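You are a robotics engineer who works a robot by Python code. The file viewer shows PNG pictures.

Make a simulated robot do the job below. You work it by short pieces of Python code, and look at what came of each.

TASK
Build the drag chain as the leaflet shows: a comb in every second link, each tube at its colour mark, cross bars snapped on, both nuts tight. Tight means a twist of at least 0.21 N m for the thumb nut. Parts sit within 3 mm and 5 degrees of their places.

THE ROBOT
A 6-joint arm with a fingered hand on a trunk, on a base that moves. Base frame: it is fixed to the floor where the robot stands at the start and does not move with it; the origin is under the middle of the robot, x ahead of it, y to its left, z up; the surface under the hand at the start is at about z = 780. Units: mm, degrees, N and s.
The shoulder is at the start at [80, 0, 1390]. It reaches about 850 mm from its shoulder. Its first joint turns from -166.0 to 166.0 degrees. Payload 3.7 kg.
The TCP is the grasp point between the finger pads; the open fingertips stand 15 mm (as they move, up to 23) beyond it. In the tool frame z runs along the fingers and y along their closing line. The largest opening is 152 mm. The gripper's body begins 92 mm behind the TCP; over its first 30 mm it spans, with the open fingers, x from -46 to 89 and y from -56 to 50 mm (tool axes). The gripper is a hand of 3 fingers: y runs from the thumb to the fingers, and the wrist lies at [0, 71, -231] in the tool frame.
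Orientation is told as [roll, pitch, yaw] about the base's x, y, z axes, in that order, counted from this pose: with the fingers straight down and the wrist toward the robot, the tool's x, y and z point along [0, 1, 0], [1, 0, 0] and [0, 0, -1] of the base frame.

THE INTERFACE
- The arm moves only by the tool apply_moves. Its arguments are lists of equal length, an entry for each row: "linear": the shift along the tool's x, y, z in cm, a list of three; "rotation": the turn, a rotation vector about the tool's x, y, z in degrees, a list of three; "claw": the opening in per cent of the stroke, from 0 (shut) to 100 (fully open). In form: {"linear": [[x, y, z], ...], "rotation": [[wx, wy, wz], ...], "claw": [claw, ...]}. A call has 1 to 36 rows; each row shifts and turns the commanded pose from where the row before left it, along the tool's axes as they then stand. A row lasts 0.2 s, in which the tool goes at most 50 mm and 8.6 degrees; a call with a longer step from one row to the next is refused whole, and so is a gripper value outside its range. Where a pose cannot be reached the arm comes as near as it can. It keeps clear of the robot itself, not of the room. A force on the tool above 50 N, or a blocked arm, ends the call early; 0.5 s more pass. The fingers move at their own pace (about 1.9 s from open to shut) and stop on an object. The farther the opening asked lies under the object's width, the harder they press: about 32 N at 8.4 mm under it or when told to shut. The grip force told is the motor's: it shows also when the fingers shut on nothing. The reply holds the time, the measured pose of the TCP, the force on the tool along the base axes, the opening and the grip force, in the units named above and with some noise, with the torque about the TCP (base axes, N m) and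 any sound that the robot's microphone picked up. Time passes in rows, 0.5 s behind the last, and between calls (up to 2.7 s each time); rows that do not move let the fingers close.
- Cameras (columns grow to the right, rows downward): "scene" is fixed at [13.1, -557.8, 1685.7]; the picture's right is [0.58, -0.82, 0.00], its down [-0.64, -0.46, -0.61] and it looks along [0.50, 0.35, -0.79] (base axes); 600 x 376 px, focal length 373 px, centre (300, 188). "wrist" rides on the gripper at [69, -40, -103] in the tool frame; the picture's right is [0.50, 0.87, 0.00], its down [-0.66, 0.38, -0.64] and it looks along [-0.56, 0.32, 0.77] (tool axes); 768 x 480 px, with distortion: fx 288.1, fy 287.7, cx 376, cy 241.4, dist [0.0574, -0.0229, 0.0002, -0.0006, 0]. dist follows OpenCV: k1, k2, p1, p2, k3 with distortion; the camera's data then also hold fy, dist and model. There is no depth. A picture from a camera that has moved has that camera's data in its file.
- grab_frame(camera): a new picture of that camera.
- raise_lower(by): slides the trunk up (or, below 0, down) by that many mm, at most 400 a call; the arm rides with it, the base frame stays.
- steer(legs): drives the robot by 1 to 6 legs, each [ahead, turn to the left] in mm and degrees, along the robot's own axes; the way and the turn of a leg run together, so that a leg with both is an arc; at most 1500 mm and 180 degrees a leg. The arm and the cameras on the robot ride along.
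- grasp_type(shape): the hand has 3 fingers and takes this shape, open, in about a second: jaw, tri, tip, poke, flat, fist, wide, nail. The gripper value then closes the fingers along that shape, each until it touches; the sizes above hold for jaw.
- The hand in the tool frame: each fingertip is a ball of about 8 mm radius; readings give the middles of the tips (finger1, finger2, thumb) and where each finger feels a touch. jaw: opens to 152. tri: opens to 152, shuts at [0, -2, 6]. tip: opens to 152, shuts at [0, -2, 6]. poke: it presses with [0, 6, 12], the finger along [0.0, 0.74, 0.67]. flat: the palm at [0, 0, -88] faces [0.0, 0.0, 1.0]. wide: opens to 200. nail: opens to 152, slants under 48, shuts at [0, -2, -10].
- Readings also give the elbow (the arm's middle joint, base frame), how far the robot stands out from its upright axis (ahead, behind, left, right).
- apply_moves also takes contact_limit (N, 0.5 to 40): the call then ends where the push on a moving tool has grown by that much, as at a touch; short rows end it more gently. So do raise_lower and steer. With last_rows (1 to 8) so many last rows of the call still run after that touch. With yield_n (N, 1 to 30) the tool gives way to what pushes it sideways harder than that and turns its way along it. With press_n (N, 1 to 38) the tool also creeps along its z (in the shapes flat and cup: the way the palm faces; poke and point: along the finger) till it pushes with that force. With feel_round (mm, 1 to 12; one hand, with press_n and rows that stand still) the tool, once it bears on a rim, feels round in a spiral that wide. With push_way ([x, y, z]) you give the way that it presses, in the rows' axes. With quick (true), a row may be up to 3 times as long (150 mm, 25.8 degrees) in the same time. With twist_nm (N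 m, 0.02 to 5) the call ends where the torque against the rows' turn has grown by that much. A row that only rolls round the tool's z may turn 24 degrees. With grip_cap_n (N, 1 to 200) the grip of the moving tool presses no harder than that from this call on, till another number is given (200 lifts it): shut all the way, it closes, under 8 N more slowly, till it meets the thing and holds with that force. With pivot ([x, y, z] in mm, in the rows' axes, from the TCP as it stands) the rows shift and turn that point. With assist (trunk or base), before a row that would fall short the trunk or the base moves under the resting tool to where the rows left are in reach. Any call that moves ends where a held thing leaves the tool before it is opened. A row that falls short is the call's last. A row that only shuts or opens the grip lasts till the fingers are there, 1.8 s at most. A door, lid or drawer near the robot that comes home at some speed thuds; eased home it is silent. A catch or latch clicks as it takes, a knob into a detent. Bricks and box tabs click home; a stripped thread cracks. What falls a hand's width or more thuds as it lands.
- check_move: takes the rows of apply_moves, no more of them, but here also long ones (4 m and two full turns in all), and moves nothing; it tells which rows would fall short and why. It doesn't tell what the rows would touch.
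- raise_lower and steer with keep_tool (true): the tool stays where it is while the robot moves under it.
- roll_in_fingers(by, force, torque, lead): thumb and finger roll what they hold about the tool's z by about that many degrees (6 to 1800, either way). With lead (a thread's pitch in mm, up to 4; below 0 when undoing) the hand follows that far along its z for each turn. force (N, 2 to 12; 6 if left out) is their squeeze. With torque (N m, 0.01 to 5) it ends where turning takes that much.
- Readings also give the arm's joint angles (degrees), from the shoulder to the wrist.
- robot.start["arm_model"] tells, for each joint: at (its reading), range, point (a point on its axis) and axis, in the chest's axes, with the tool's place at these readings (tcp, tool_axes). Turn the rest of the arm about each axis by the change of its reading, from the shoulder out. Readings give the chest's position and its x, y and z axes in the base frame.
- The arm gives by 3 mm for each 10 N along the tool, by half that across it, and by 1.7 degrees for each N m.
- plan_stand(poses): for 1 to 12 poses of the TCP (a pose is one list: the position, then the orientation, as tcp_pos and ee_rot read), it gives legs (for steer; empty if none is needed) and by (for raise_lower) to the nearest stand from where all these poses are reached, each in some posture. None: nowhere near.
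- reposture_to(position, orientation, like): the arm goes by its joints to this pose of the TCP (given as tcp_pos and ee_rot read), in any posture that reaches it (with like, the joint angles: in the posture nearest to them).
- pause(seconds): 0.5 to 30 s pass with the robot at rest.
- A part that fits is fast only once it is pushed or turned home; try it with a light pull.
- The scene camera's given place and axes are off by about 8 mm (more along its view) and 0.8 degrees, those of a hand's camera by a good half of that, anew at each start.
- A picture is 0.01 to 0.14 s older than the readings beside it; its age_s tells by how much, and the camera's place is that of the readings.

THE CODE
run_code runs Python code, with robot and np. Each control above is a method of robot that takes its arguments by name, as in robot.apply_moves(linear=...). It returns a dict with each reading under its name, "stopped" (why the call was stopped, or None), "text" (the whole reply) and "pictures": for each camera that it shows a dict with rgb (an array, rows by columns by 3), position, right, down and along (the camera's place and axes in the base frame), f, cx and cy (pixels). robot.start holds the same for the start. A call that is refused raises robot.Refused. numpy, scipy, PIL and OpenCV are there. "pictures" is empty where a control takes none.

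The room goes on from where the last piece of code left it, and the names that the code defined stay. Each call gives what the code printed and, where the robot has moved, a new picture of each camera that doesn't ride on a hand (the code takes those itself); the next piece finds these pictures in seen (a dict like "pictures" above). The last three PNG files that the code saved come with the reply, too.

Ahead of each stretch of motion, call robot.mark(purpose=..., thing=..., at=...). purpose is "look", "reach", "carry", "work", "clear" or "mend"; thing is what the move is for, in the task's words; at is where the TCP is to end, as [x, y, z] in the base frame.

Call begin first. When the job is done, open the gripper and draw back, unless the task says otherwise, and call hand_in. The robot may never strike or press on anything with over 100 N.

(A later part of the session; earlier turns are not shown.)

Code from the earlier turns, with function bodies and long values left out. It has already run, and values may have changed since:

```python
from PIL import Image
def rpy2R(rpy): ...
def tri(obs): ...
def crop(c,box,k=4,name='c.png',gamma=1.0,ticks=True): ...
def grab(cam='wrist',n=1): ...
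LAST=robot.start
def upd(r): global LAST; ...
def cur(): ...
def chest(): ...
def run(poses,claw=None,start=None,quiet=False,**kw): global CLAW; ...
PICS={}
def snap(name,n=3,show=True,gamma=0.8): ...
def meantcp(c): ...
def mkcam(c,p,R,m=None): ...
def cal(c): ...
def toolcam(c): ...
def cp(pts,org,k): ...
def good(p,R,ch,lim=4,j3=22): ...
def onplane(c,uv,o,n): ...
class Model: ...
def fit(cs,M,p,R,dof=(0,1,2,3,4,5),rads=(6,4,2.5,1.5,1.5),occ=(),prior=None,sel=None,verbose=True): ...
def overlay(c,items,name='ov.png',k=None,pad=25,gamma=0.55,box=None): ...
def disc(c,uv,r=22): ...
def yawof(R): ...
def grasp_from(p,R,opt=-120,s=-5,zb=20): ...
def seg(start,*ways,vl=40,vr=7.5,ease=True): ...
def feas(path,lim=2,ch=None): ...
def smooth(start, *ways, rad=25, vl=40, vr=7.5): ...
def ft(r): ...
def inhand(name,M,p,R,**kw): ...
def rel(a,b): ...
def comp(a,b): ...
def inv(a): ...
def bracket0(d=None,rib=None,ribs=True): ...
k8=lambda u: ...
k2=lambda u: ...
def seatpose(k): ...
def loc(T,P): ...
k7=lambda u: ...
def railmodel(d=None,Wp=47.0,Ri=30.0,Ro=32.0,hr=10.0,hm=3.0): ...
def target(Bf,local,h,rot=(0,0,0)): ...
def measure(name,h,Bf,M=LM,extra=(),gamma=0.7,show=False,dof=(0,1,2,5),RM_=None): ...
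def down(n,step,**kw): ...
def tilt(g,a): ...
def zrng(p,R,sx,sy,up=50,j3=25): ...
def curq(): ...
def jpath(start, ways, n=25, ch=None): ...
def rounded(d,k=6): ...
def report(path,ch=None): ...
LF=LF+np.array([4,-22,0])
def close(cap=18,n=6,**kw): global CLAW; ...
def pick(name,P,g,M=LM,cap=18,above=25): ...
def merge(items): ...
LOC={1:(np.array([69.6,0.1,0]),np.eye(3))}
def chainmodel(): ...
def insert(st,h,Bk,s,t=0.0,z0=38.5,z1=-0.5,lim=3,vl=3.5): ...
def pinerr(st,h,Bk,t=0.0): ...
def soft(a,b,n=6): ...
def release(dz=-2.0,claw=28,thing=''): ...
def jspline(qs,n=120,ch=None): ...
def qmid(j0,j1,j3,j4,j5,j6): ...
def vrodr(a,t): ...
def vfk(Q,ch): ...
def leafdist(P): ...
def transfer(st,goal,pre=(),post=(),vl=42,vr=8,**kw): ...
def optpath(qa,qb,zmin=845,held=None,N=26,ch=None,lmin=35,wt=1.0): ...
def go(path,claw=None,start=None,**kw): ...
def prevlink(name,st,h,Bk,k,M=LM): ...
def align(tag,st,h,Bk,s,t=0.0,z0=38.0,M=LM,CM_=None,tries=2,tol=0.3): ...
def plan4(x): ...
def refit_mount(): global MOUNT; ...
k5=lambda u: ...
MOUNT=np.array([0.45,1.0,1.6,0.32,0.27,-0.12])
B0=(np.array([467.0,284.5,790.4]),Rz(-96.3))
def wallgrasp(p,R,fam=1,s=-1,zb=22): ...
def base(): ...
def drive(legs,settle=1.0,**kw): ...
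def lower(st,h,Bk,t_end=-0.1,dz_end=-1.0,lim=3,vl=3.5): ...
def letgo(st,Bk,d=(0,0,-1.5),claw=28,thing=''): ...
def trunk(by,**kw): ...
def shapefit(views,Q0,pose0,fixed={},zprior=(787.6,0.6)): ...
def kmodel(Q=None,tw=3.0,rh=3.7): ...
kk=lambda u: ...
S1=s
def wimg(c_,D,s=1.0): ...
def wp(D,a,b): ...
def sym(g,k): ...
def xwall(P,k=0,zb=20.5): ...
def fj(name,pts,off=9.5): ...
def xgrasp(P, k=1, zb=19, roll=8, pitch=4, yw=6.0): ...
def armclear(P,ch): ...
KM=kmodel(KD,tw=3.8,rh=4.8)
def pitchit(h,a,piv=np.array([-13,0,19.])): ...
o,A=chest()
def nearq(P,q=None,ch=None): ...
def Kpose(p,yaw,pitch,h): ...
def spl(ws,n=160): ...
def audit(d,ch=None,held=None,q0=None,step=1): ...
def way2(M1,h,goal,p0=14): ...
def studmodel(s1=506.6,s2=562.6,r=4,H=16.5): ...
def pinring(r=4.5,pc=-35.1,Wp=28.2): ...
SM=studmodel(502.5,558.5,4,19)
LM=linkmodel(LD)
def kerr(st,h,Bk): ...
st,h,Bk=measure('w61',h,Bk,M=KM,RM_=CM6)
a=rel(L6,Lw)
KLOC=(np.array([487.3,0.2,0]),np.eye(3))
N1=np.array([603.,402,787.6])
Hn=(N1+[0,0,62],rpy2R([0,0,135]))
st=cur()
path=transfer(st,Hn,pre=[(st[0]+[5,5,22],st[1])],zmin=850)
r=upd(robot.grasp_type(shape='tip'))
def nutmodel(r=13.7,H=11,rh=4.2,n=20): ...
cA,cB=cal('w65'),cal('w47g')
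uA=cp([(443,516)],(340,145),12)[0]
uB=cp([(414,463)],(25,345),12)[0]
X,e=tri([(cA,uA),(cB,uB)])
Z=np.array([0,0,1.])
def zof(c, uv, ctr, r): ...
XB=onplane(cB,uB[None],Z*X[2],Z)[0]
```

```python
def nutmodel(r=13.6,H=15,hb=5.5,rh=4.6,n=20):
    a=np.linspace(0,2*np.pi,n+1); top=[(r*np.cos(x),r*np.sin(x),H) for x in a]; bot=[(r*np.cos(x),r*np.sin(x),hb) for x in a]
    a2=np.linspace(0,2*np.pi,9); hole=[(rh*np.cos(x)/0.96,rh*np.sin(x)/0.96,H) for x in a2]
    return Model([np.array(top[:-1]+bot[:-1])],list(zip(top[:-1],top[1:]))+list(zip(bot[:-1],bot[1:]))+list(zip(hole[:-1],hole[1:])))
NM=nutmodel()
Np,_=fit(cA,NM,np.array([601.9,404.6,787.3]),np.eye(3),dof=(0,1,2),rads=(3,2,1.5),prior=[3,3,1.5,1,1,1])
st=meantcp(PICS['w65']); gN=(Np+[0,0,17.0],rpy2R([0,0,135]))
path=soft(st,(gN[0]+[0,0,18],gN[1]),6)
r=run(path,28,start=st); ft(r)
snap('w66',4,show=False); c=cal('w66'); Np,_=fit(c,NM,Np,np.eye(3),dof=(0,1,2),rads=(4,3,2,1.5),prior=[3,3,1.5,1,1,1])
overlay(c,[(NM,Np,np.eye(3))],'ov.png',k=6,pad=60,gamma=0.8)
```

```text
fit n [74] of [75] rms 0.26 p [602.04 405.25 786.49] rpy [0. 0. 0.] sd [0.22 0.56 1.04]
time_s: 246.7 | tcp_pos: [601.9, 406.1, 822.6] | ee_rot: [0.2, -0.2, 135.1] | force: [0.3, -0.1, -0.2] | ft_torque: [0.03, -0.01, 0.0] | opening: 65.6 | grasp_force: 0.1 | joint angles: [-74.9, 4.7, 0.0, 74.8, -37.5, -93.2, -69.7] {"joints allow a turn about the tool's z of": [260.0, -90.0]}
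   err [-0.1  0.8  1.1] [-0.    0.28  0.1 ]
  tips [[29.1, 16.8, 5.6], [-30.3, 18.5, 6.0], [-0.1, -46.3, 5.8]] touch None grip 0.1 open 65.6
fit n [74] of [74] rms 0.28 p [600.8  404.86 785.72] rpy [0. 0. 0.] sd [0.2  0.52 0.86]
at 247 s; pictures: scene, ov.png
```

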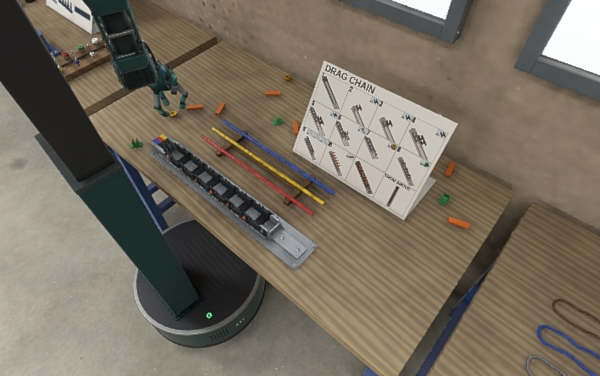

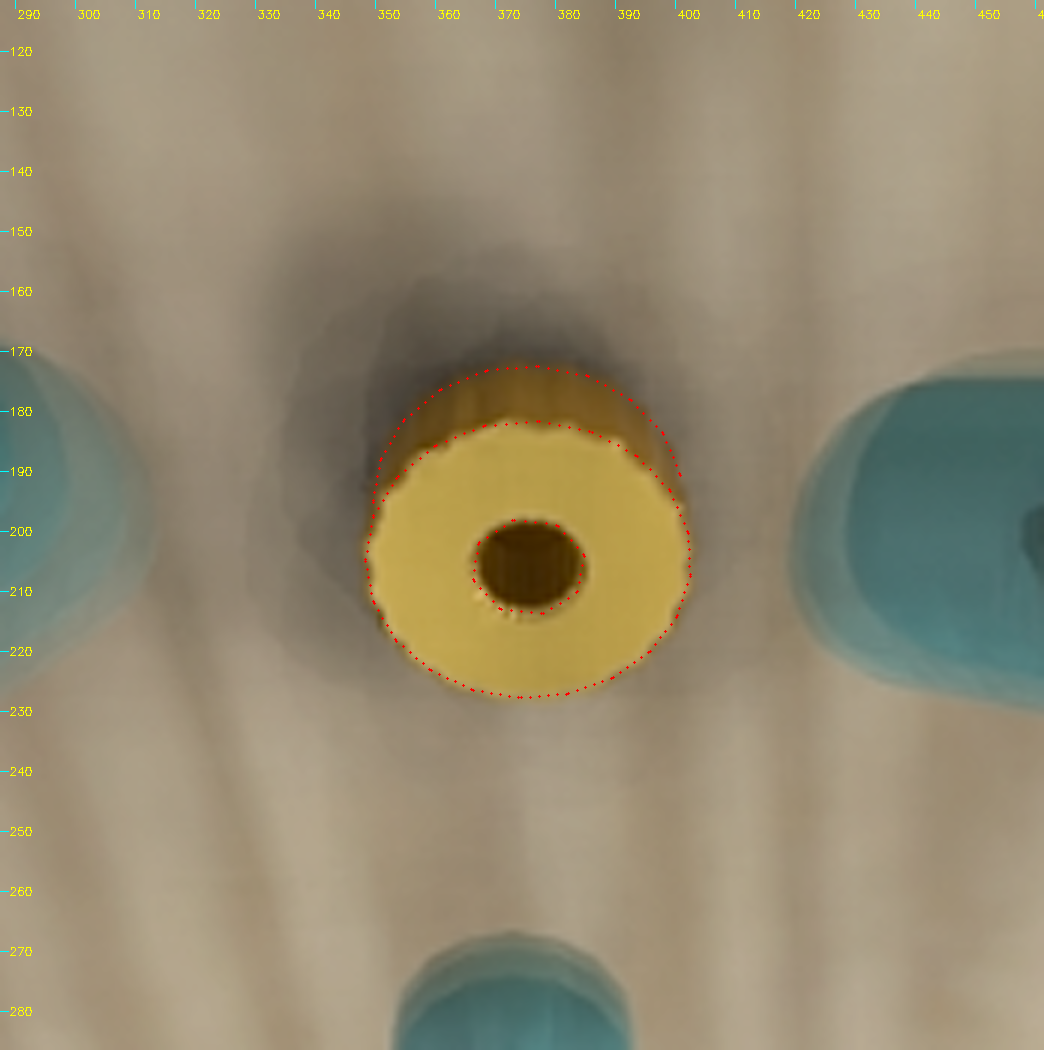

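```python
st=meantcp(PICS['w66']); gN=(np.array([Np[0],Np[1],786.5+16.5]),rpy2R([0,0,135]))
r=run(soft(st,gN,4),28,start=st); ft(r)
r=close(12)
snap('w66g',4,show=False); h0=rel(gN,(Np,np.eye(3))); hN=inhand('w66g',NM,*h0,dof=(0,1,2,3,4),rads=(6,4,2.5,1.5),prior=[5,5,5,3,3,1])
print('tips in nut frame',loc(hN,np.array(r['fingertips'])).round(1))
overlay(toolcam(PICS['w66g']),[(NM,*hN)],'ov.png',k=6,pad=60,gamma=0.8)
```

```text
time_s: 248.2 | tcp_pos: [601.6, 407.1, 803.3] | ee_rot: [-0.1, 0.4, 135.2] | force: [0.3, -0.2, 0.5] | ft_torque: [0.03, 0.0, -0.01] | opening: 43.5 | grasp_force: 0.0 | joint angles: [-75.5, 5.9, 0.0, 68.7, -38.0, -89.7, -66.0] {"joints allow a turn about the tool's z of": [260.0, -90.0]}
   err [0.8 2.2 0.3] [-0.21 -0.35  0.2 ]
  tips [[25.4, 14.4, 6.3], [-25.1, 14.8, 5.6], [0.1, -30.3, 4.9]] touch None grip 0.0 open 43.5
time_s: 250.2 | tcp_pos: [601.7, 407.3, 803.5] | ee_rot: [-0.1, 0.4, 135.2] | force: [-0.1, -0.5, 0.0] | ft_torque: [-0.02, 0.02, -0.02] | opening: 21.2 | grasp_force: 8.5 | joint angles: [-75.5, 5.9, 0.0, 68.7, -38.0, -89.7, -66.0] {'mean force': [-0.13, 0.02, -0.01], 'touch': [[9.6, 7.1, 8.0], [-13.5, 6.2, 7.6], [-0.9, -12.7, 8.0]], "joints allow a turn about the tool's z of": [260.0, -90.0]}
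  tips [[14.2, 8.4, 6.3], [-18.0, 10.0, 6.1], [0.2, -18.1, 6.5]] touch [[9.6, 7.1, 8.0], [-13.5, 6.2, 7.6], [-0.9, -12.7, 8.0]] grip 8.5 open 21.2
fit n [41] of [41] rms 0.25 p [-2.55 -0.28 17.02] rpy [ 179.45   -0.1  -135.  ] sd [0.54 1.21 1.31 1.58 1.8 ]
tips in nut frame [[-18.   -5.8  10.6]
 [  3.6  18.1  11.1]
 [ 10.6 -14.6  10.4]]
at 250 s; pictures: scene, ov.png
```

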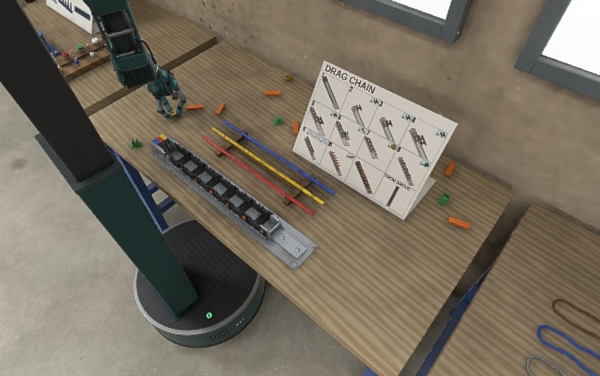

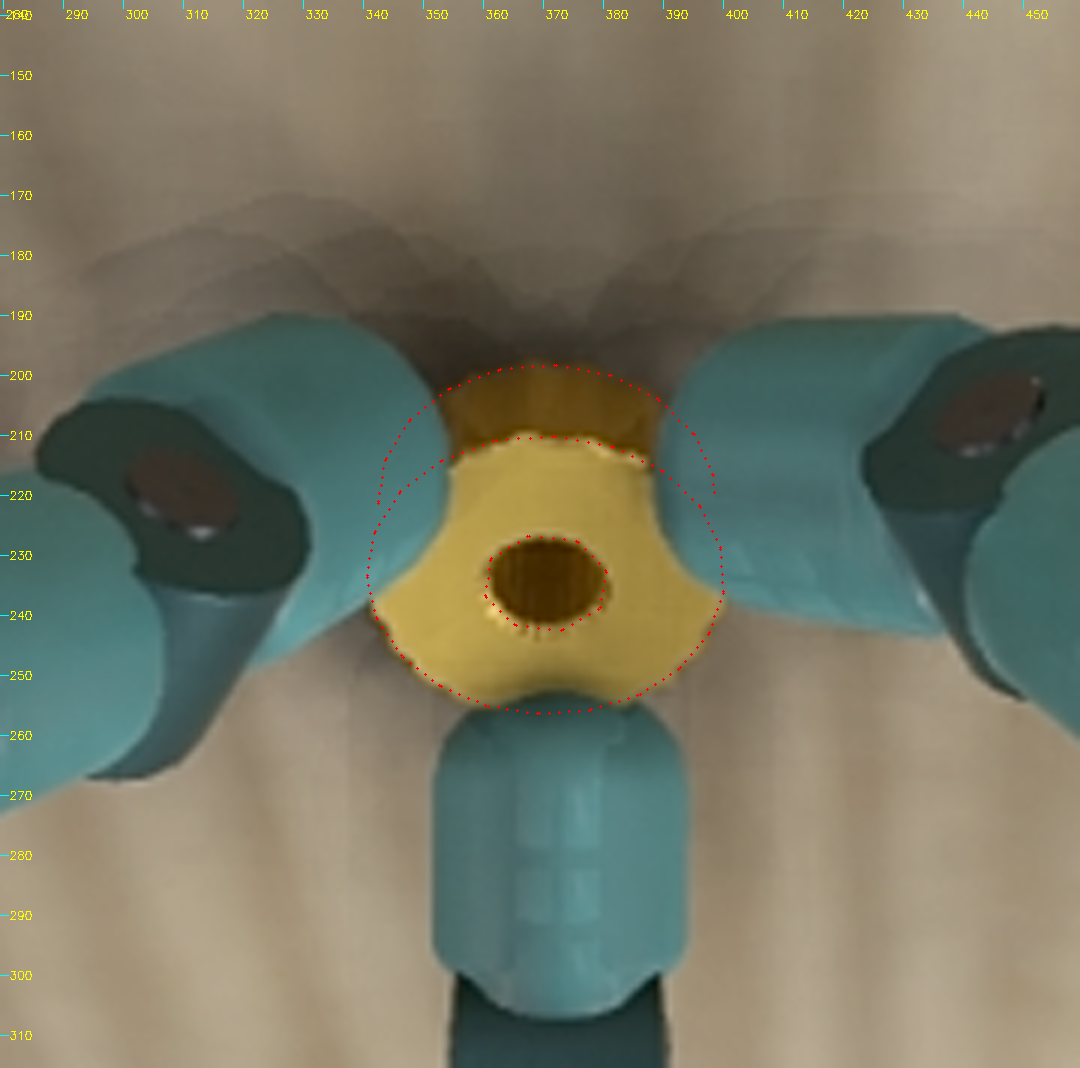

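```python
S2=B0[0]+B0[1]@np.array([559.2,0,0]); S1_=B0[0]+B0[1]@np.array([503.2,0,0]); print(S2,S1_)
for zc in (1473,1440,1400,1340):
    ch=(np.array([o[0],o[1],zc]),A)
    print(zc,''.join('#' if good(S2+[0,0,32],rpy2R([0,0,y]),ch,3,15) and good(S2+[0,0,20],rpy2R([0,0,y]),ch,3,15) else '.' for y in range(90,-271,-10)))
st=meantcp(PICS['w66g'])
def npose(P,yaw,h): R=rpy2R([0,0,yaw]); return np.array(P,float)-R@h[0],R
goal=npose(S2+[0,0,17+13],55,hN)
robot.mark(purpose='carry',thing='thumb nut',at=(goal[0]-[0,0,15]).round(1).tolist())
path=transfer(st,goal,pre=[(st[0]+[0,0,35],st[1])],post=[(goal[0]+[0,0,14],goal[1])],zmin=845)
print(armclear(goal,chest()))
```

```text
[ 405.63657324 -271.32296629  790.4       ] [ 411.78169466 -215.66115279  790.4       ]
1473 .#######......................######.
1440 .#########.................#########.
1400 .############...........############.
1340 .###########.............###########.
low z [820, 841, 850, 850, 847, 845, 845, 845, 845, 845, 846, 848, 851, 853, 848] leaf 55.0 wall 291.0 elbow z 1133.0 tilt 8.0 q [ -76.    3.   64.  -44. -105. -127.] [ 73.  17.  87. -31. -53. -71.]
rows 23 feasible True
[([73.0, 18.0, 0.0, 59.0, -33.0, -50.0, -125.0], 'wrist', [444.0, -212.0, 1068.0], 'leaf-axis', np.float64(351.0), 'leaf hand', np.float64(225.0), 'wall', np.float64(536.0))]
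at 250 s; pictures: none, as the robot has not moved
```

```python
goal=npose(S2+[0,0,17+12],72,hN)
path=transfer(st,goal,pre=[(st[0]+[0,0,35],st[1])],post=[(goal[0]+[0,0,14],goal[1])],zmin=848)
r=go(path,0,st); ft(r)
snap('w67',4); st=meantcp(PICS['w67']); c=cal('w67')
hN=inhand('w67',NM,*hN,dof=(0,1,2,3,4),rads=(4,2.5,1.5),prior=[3,3,1,2,2,1])
KMs=merge([(KM,*KLOC),(LM,*LOC[6])])
Bk=fit(c,KMs,*B0,dof=(0,1,2,5),rads=(6,4,2.5,1.5,1.5),occ=[(NM,*comp(st,hN))],prior=[3,3,3,1,1,1])
a=rel(Bk,comp(st,hN)); print('nut in rail',a[0].round(2),a[1][:,2].round(3))
SM=studmodel(503.3,559.3,4,17)
overlay(c,[(KMs,*Bk),(NM,*comp(st,hN)),(SM,*Bk)],'ov.png',k=4,box=(250,60,600,330),gamma=0.8)
```

```text
low z [820, 841, 850, 851, 849, 848, 848, 848, 848, 848, 849, 850, 853, 854, 849] leaf 44.0 wall 273.0 elbow z 1134.0 tilt 7.0 q [ -76.    4.   67.  -41. -100. -151.] [ 76.  15.  87. -18. -45. -71.]
rows 24 feasible True
time_s: 251.8 | tcp_pos: [682.1, 322.0, 870.6] | ee_rot: [2.1, 0.6, 120.2] | force: [0.0, 0.5, 0.2] | ft_torque: [-0.06, 0.0, 0.0] | opening: 6.2 | grasp_force: 0.0 | joint angles: [-53.0, 4.2, 0.0, 86.0, -39.8, -98.9, -83.1] {'stopped': 'stopped in row 6: the held thing left the tool; the commanded pose is now the measured one', "joints allow a turn about the tool's z of": [30.0, -80.0], 'stopped in row 6': 'the held thing left the tool; the commanded pose is now the measured one'}
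   err [278.8 592.3  34.2] [-0.84  2.09 48.18]
time_s: 251.8
tcp_pos: [682.1, 322.0, 870.6]
ee_rot: [2.1, 0.6, 120.2]
force: [0.0, 0.5, 0.2]
ft_torque: [-0.06, 0.0, 0.0]
opening: 6.2
grasp_force: 0.0
shape: tip
fingertips: [[8.1, 4.3, 5.3], [-11.0, 6.4, 5.5], [0.0, -10.4, 5.8]]
joint angles: [-53.0, 4.2, 0.0, 86.0, -39.8, -98.9, -83.1]
elbow: [455.6, 218.6, 1135.1]
joints allow a turn about the tool's z of: [30.0, -80.0]
trunk travel left (down, up): [-833.0, 7.0]
robot x, y, heading: [333.1, 191.3, -11.8]
stands out: [371.0, 268.0, 319.0, 304.0]
chest position: [331.5, 193.9, 1473.1]
chest axes: [[0.9786, -0.2058, 0.0011], [0.2058, 0.9786, -0.0009], [-0.0009, 0.0011, 1.0]]
stopped in row 6: the held thing left the tool; the commanded pose is now the measured one
Traceback (most recent call last):
  File "code131", line 4, in <module>
    r=go(path,0,st); ft(r)
  File "code59", line 31, in go
    if r['stopped'] or any('out of reach' in k for k in r): print(r['text']); raise Exception('move cut short')
                                                                              ^^^^^^^^^^^^^^^^^^^^^^^^^^^^^^^^^
Exception: move cut short
at 252 s; pictures: scene
```

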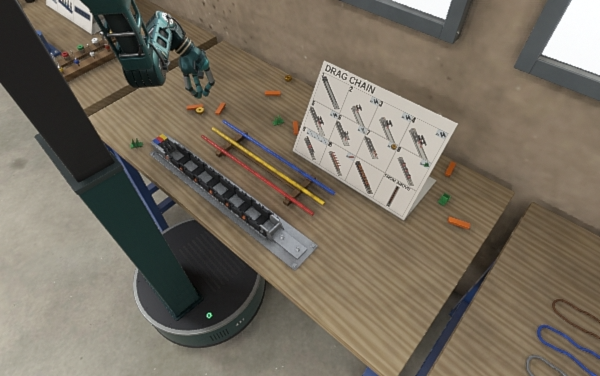

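```python
snap('w67',4); s=grab('scene',4); crop(s,(160,85,240,130),14,'c.png',0.8)
print(robot.pause(seconds=0.5)['text'] if False else '')
```

```text
at 252 s; pictures: w67.png, c.png
```

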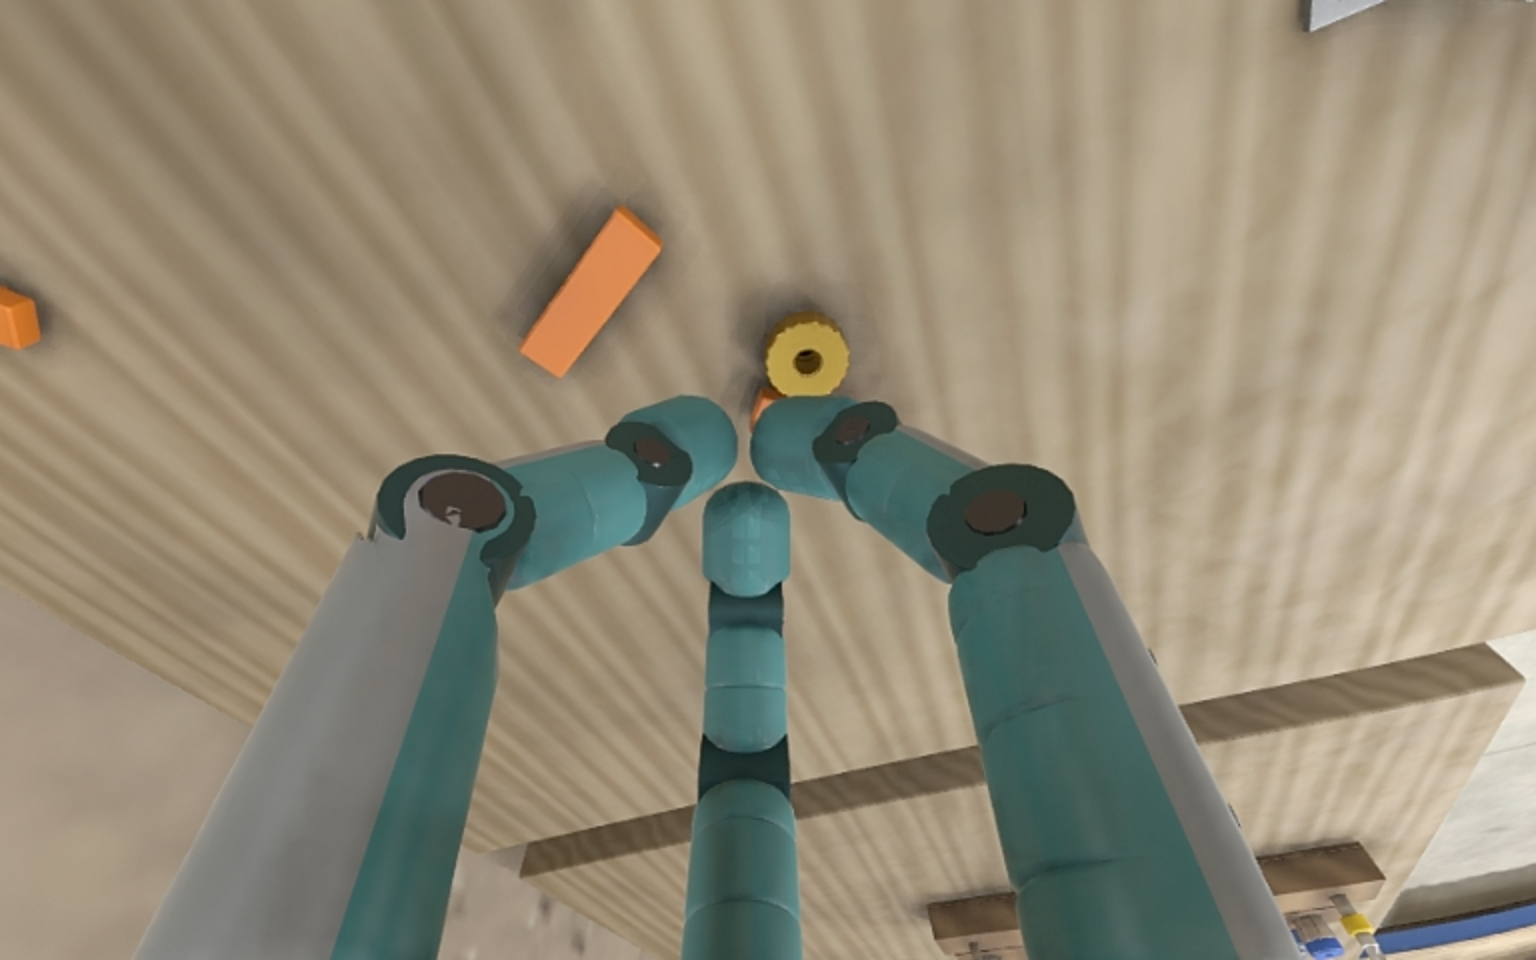

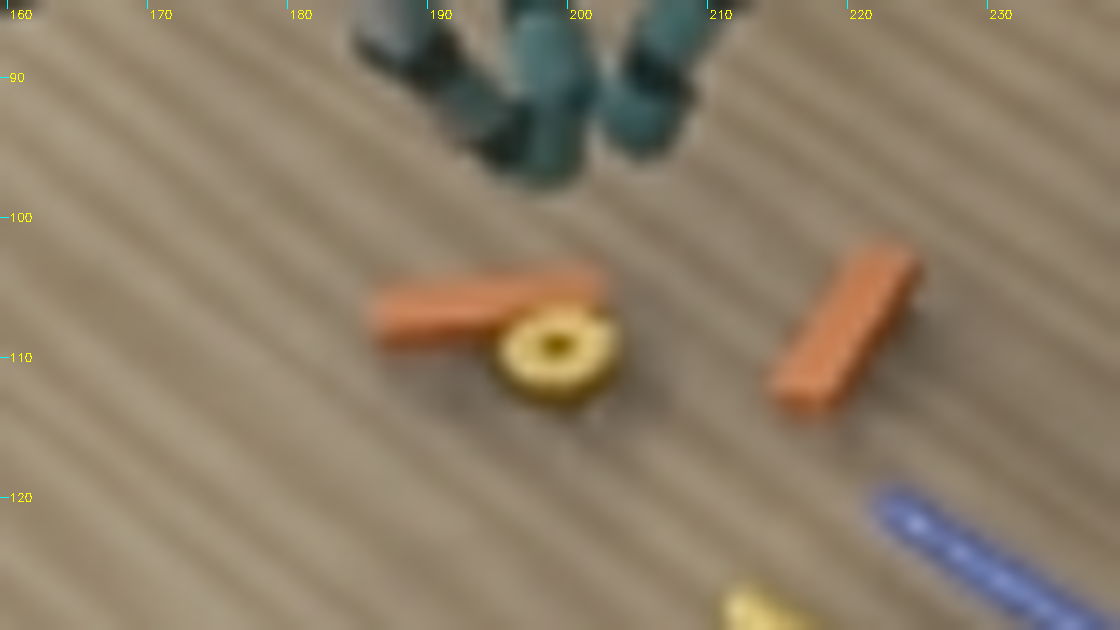

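```python
c=cal('w67'); X=onplane(c,k2([(807,361)]),Z*801.5,Z)[0]
Np,_=fit(c,NM,X-[0,0,15],np.eye(3),dof=(0,1,2),rads=(3,2,1.5),prior=[3,3,1.5,1,1,1])
cA=cal('w65')
for z in (793,795,797):
    P=onplane(cA,k2([(364,238),(576,345),(562,385)]),Z*z,Z); print(z,P.round(1).tolist(),np.linalg.norm(P[0]-P[1]).round(1),np.linalg.norm(P[2]-P[1]).round(1))
print('corner now',onplane(c,k2([(762,392)]),Z*795,Z).round(1))
a=crop(S1,(175,95,215,120),20,None,0.8); b=crop(s,(175,95,215,120),20,None,0.8); Image.fromarray(np.hstack([a,b])).save('c.png')
crop(PICS['w67'],(360,145,440,225),10,'c2.png',0.8); crop(PICS['w65'],(170,100,305,205),9,'c3.png',0.8)
```

```text
fit n [67] of [70] rms 0.24 p [668.74 337.74 786.45] rpy [0. 0. 0.] sd [0.22 0.53 1.16]
793 [[691.9, 345.7, 793.0], [652.2, 386.9, 793.0], [662.5, 398.3, 793.0]] 57.2 15.4
795 [[690.5, 345.4, 795.0], [651.3, 386.1, 795.0], [661.5, 397.4, 795.0]] 56.5 15.2
797 [[689.1, 345.2, 797.0], [650.4, 385.3, 797.0], [660.5, 396.4, 797.0]] 55.8 15.1
corner now [[688.4 343.1 795. ]]
at 252 s; pictures: c.png, c2.png, c3.png
```

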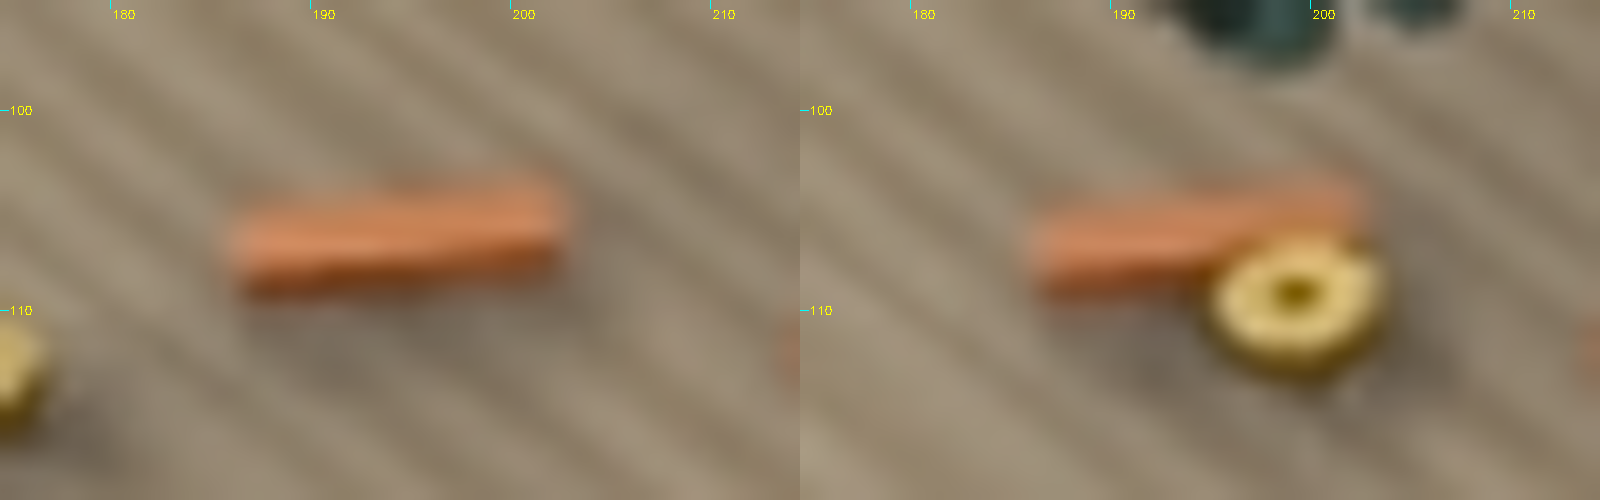

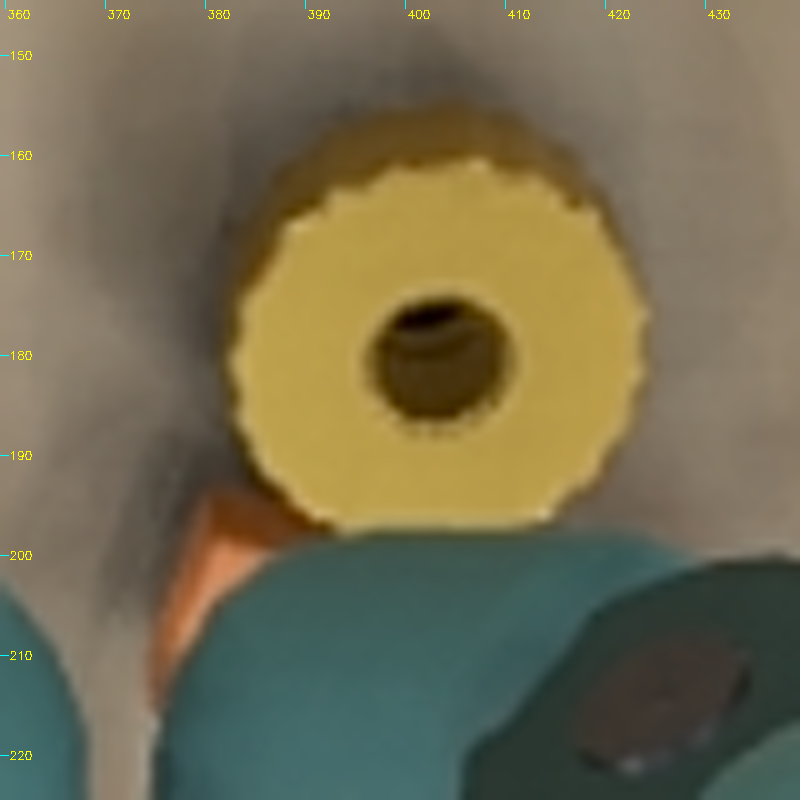

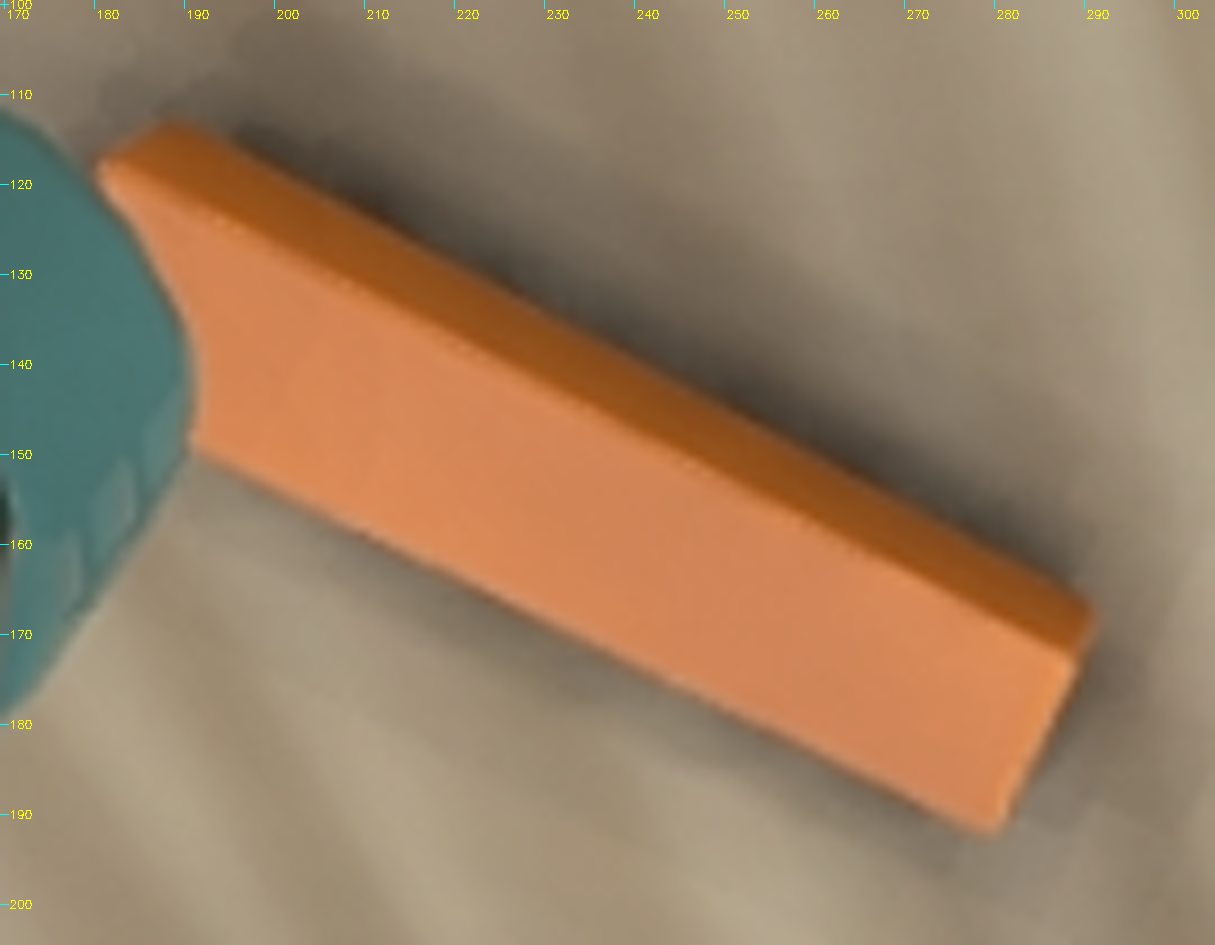

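```python
st=cur(); gN=(np.array([Np[0],Np[1],786.5+14]),rpy2R([0,0,172]))
robot.mark(purpose='mend',thing='thumb nut',at=gN[0].round(1).tolist())
Hn=(gN[0]+[0,0,24],gN[1]); path=seg(st,Hn,vl=12,vr=7.5); path=path[:-1]+soft(path[-2],path[-1],2)
r=go(path,25,st); ft(r)
snap('w68',4,show=False); c=cal('w68'); st=meantcp(PICS['w68']); Np,_=fit(c,NM,Np,np.eye(3),dof=(0,1,2),rads=(5,3,2,1.5),prior=[3,3,1.0,1,1,1])
overlay(c,[(NM,Np,np.eye(3))],'ov.png',k=5,pad=90,gamma=0.8); print(st[0]-Np)
```

```text
time_s: 254.2 | tcp_pos: [669.7, 337.4, 825.3] | ee_rot: [0.2, -0.1, 172.0] | force: [-0.5, -0.3, -0.3] | ft_torque: [0.06, 0.0, 0.0] | opening: 38.0 | grasp_force: 0.0 | joint angles: [-54.3, -5.4, 0.0, 86.7, -35.5, -58.9, -116.9] {"joints allow a turn about the tool's z of": [310.0, -30.0]}
   err [ 1.  -0.3  0.8] [-0.18  0.13  0.  ]
  tips [[22.6, 13.4, 6.7], [-24.0, 14.4, 6.1], [-0.1, -27.1, 6.1]] touch None grip 0.0 open 38.0
fit n [74] of [74] rms 0.28 p [668.47 336.66 786.35] rpy [0. 0. 0.] sd [0.21 0.44 0.73]
[ 1.46304118  0.4891474  38.16453787]
at 254 s; pictures: scene, ov.png
```

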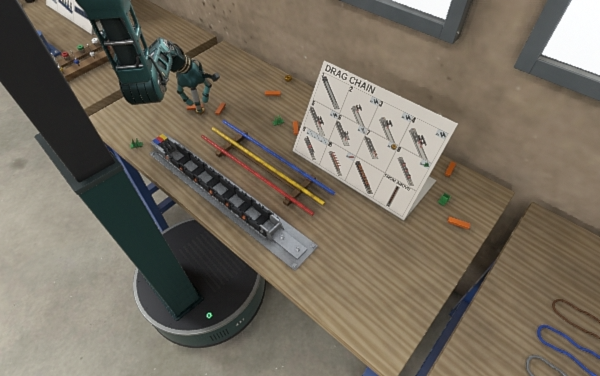

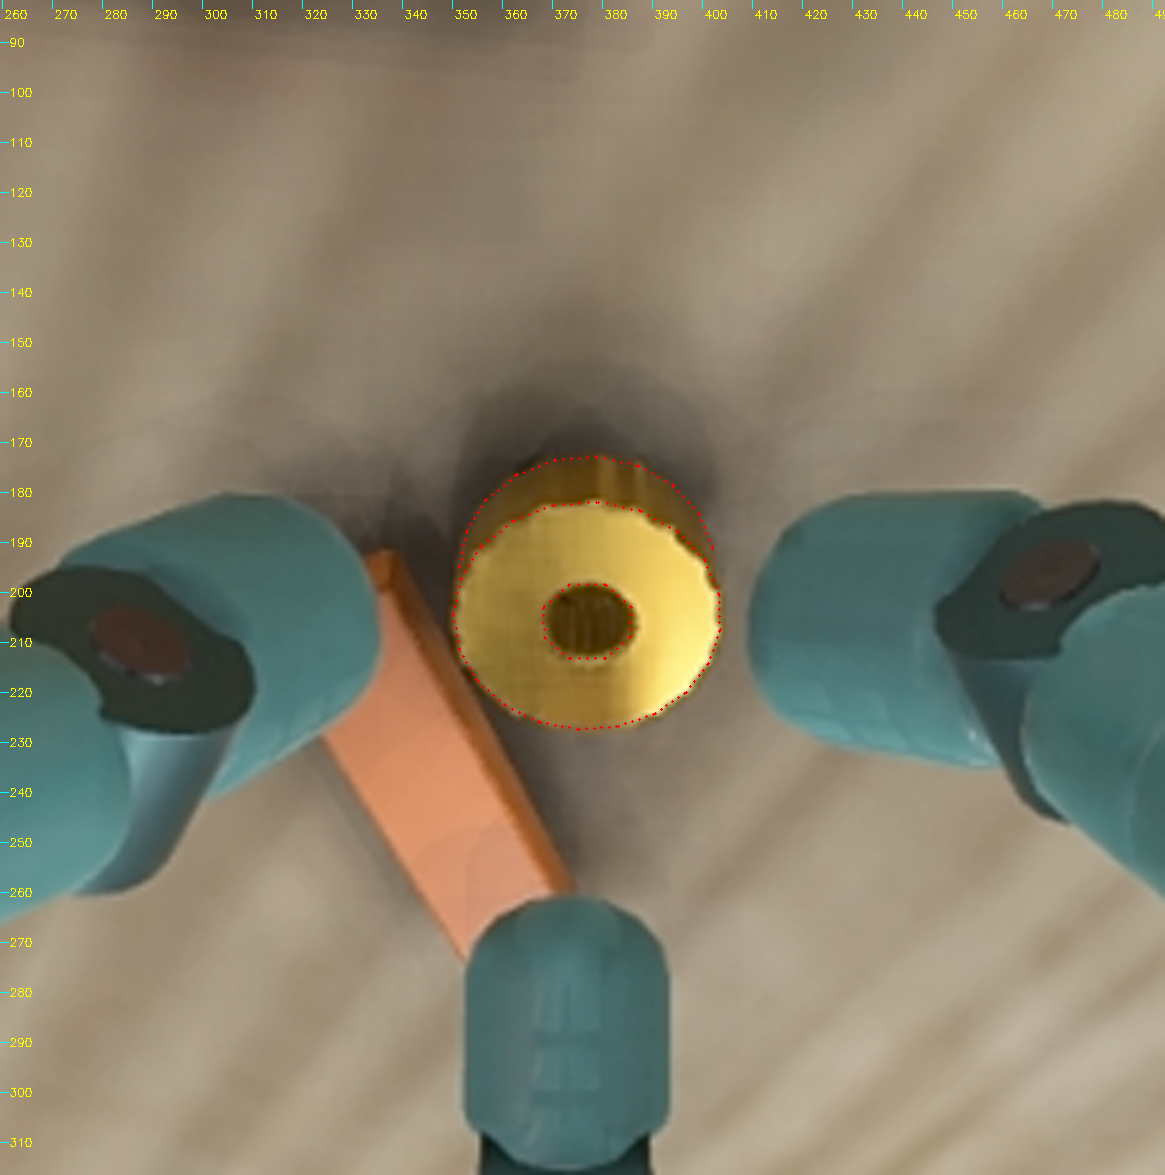

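```python
P=onplane(c,cp([(388,590),(555,895)],(258,81),5),Z*794.5,Z); d=P[1]-P[0]; d/=np.linalg.norm(d); n_=np.array([d[1],-d[0],0])
tips=Np+np.array(LAST['fingertips'])@gN[1].T; print('tip to bar edge',((P[0]-tips)@n_).round(1),((tips-P[0])@d).round(1))
m=(np.array([Np[0],Np[1],806.]),gN[1]); b=(np.array([Np[0],Np[1],788.]),gN[1])
r=run(seg(st,m,vl=5,ease=False)+seg(m,b,vl=2,ease=False),25,start=st,contact_limit=2); ft(r)
snap('w69',4,show=False); hN=inhand('w69',NM,*rel(meantcp(PICS['w69']),(Np,np.eye(3))),dof=(0,1,2),rads=(5,3,2,1.5),prior=[5,5,3,3,3,1])
overlay(toolcam(PICS['w69']),[(NM,*hN)],'ov.png',k=5,pad=90,gamma=0.8)
```

```text
tip to bar edge [46.4 10.8  3.3] [  4.3  34.3 -13. ]
time_s: 256.9 | tcp_pos: [669.2, 337.1, 795.2] | ee_rot: [-0.4, -0.1, 171.8] | force: [0.2, 0.6, 0.6] | ft_torque: [0.01, 0.0, 0.0] | opening: 38.4 | grasp_force: 0.0 | joint angles: [-53.9, -4.3, 0.0, 78.8, -38.0, -52.9, -112.0] {'stopped': "stopped in row 11: the force on the tool changed by as much as was asked; the commanded pose now lies on the row's line, as far along as the tool got", 'touch': [[23.7, 10.5, 16.1], None, None], "joints allow a turn about the tool's z of": [310.0, -30.0], 'stopped in row 11': "the force on the tool changed by as much as was asked; the commanded pose now lies on the row's line, as far along as the tool got"}
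   err [0.7 0.4 7.2] [ 0.41  0.04 -0.2 ]
  tips [[23.8, 14.2, 6.4], [-24.0, 14.4, 6.1], [-0.1, -27.1, 6.1]] touch [[23.7, 10.5, 16.1], None, None] grip 0.0 open 38.4
fit n [71] of [72] rms 0.32 p [-0.2   0.05  8.29] rpy [179.61   0.01 -98.25] sd [0.24 0.53 0.71]
at 257 s; pictures: scene, ov.png
```

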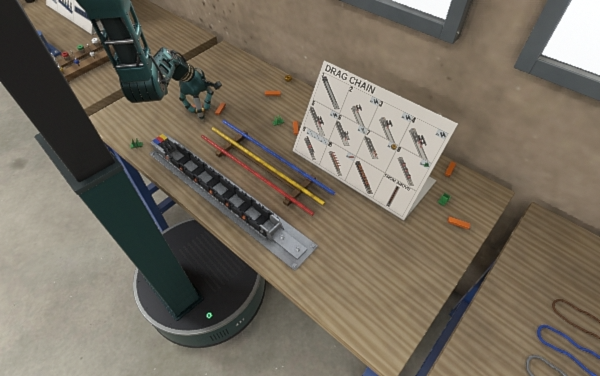

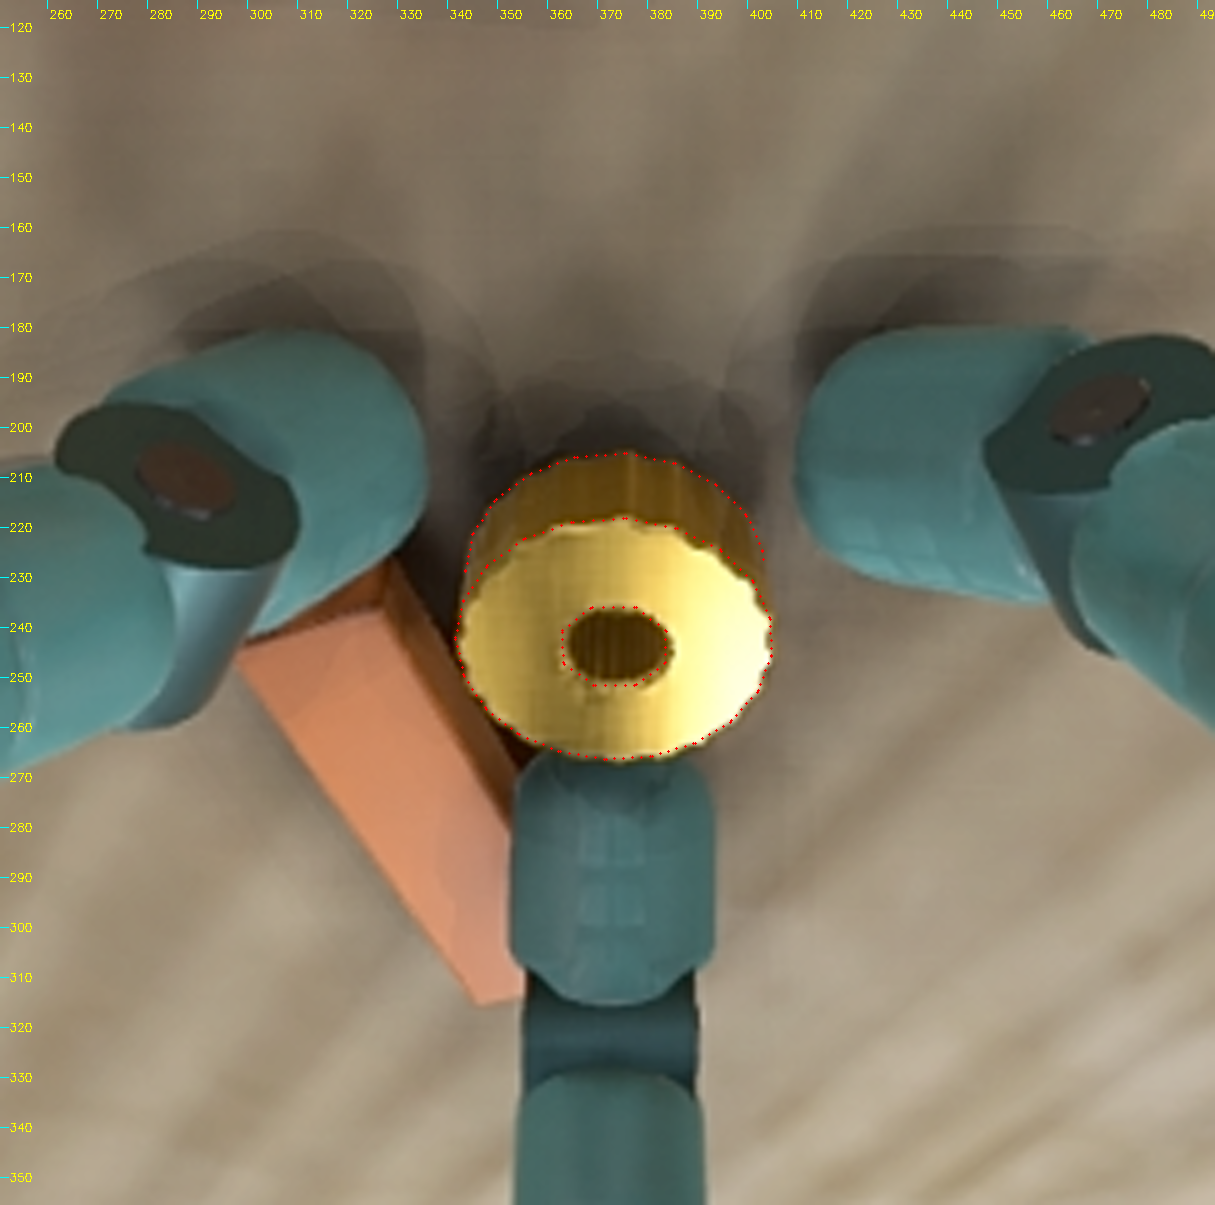

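```python
DZ=7.6
MOUNT[2]+=DZ; B0=(B0[0]-[0,0,DZ],B0[1]); ZT=779.1; LF=LF-np.array([0,0,DZ]); Np=Np-[0,0,DZ]
print(MOUNT, mkcam.__globals__['MOUNT'], leafdist.__globals__['LF'][0])
r=close(10)
snap('w69g',4,show=False); hN=inhand('w69g',NM,hN[0]+[0,0,DZ],hN[1],dof=(0,1,2,3,4),rads=(5,3,2,1.5),prior=[5,5,2,3,3,1])
print('tips in nut frame',loc(hN,np.array(r['fingertips'])).round(1))
st=meantcp(PICS['w69g']); up=(st[0]+[0,0,24],st[1])
robot.mark(purpose='carry',thing='thumb nut',at=(B0[0]+B0[1]@np.array([559.2,0,30])).round(1).tolist())
r=run(soft(st,up,4),0,start=st); ft(r)
snap('w70',4,show=False); hN=inhand('w70',NM,*hN,dof=(0,1,2,3,4),rads=(5,3,2,1.5),prior=[5,5,2,3,3,1])
overlay(toolcam(PICS['w70']),[(NM,*hN)],'ov.png',k=5,pad=90,gamma=0.8)
```

```text
[ 0.45  1.    9.2   0.32  0.27 -0.12] [ 0.45  1.    9.2   0.32  0.27 -0.12] [ 850.06644023  -76.34923273 1044.15642724]
time_s: 258.5 | tcp_pos: [668.9, 336.9, 794.9] | ee_rot: [-0.4, -0.1, 171.8] | force: [0.2, 0.1, -1.1] | ft_torque: [0.01, 0.0, -0.03] | opening: 24.2 | grasp_force: 10.8 | joint angles: [-53.9, -4.3, 0.0, 78.7, -38.0, -52.7, -111.9] {'mean force': [0.09, -0.08, 0.59], 'touch': [[11.4, 7.4, 4.9], [-11.5, 8.3, 4.9], [2.2, -12.8, 5.9]], "joints allow a turn about the tool's z of": [310.0, -30.0]}
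  tips [[17.1, 10.3, 5.2], [-16.7, 9.9, 4.5], [0.6, -18.2, 4.2]] touch [[11.4, 7.4, 4.9], [-11.5, 8.3, 4.9], [2.2, -12.8, 5.9]] grip 10.8 open 24.2
fit n [51] of [51] rms 0.3 p [ 0.22  0.48 15.28] rpy [-179.67    0.64  -98.25] sd [0.52 0.89 0.87 1.51 1.68]
tips in nut frame [[-12.  -15.2  10.3]
 [ -6.8  18.2  10.8]
 [ 18.6  -3.   10.9]]
time_s: 259.6 | tcp_pos: [668.0, 337.1, 820.7] | ee_rot: [-0.4, 0.0, 171.9] | force: [0.8, -0.3, -0.8] | ft_torque: [0.01, 0.0, 0.0] | opening: 24.2 | grasp_force: 10.1 | joint angles: [-53.9, -5.8, 0.0, 85.9, -35.6, -57.2, -116.0] {'touch': [[11.5, 6.9, 4.7], [-11.0, 7.2, 4.9], [1.7, -13.0, 4.6]], "joints allow a turn about the tool's z of": [310.0, -30.0]}
   err [-1.1  1.1  2. ] [-0.02 -0.06  0.14]
  tips [[17.1, 10.3, 5.2], [-16.7, 9.9, 4.5], [0.6, -18.2, 4.2]] touch [[11.5, 6.9, 4.7], [-11.0, 7.2, 4.9], [1.7, -13.0, 4.6]] grip 10.1 open 24.2
fit n [51] of [51] rms 0.3 p [ 0.37  0.17 14.96] rpy [-179.57    1.13  -98.24] sd [0.51 0.79 0.82 1.45 1.74]
at 260 s; pictures: scene, ov.png
```

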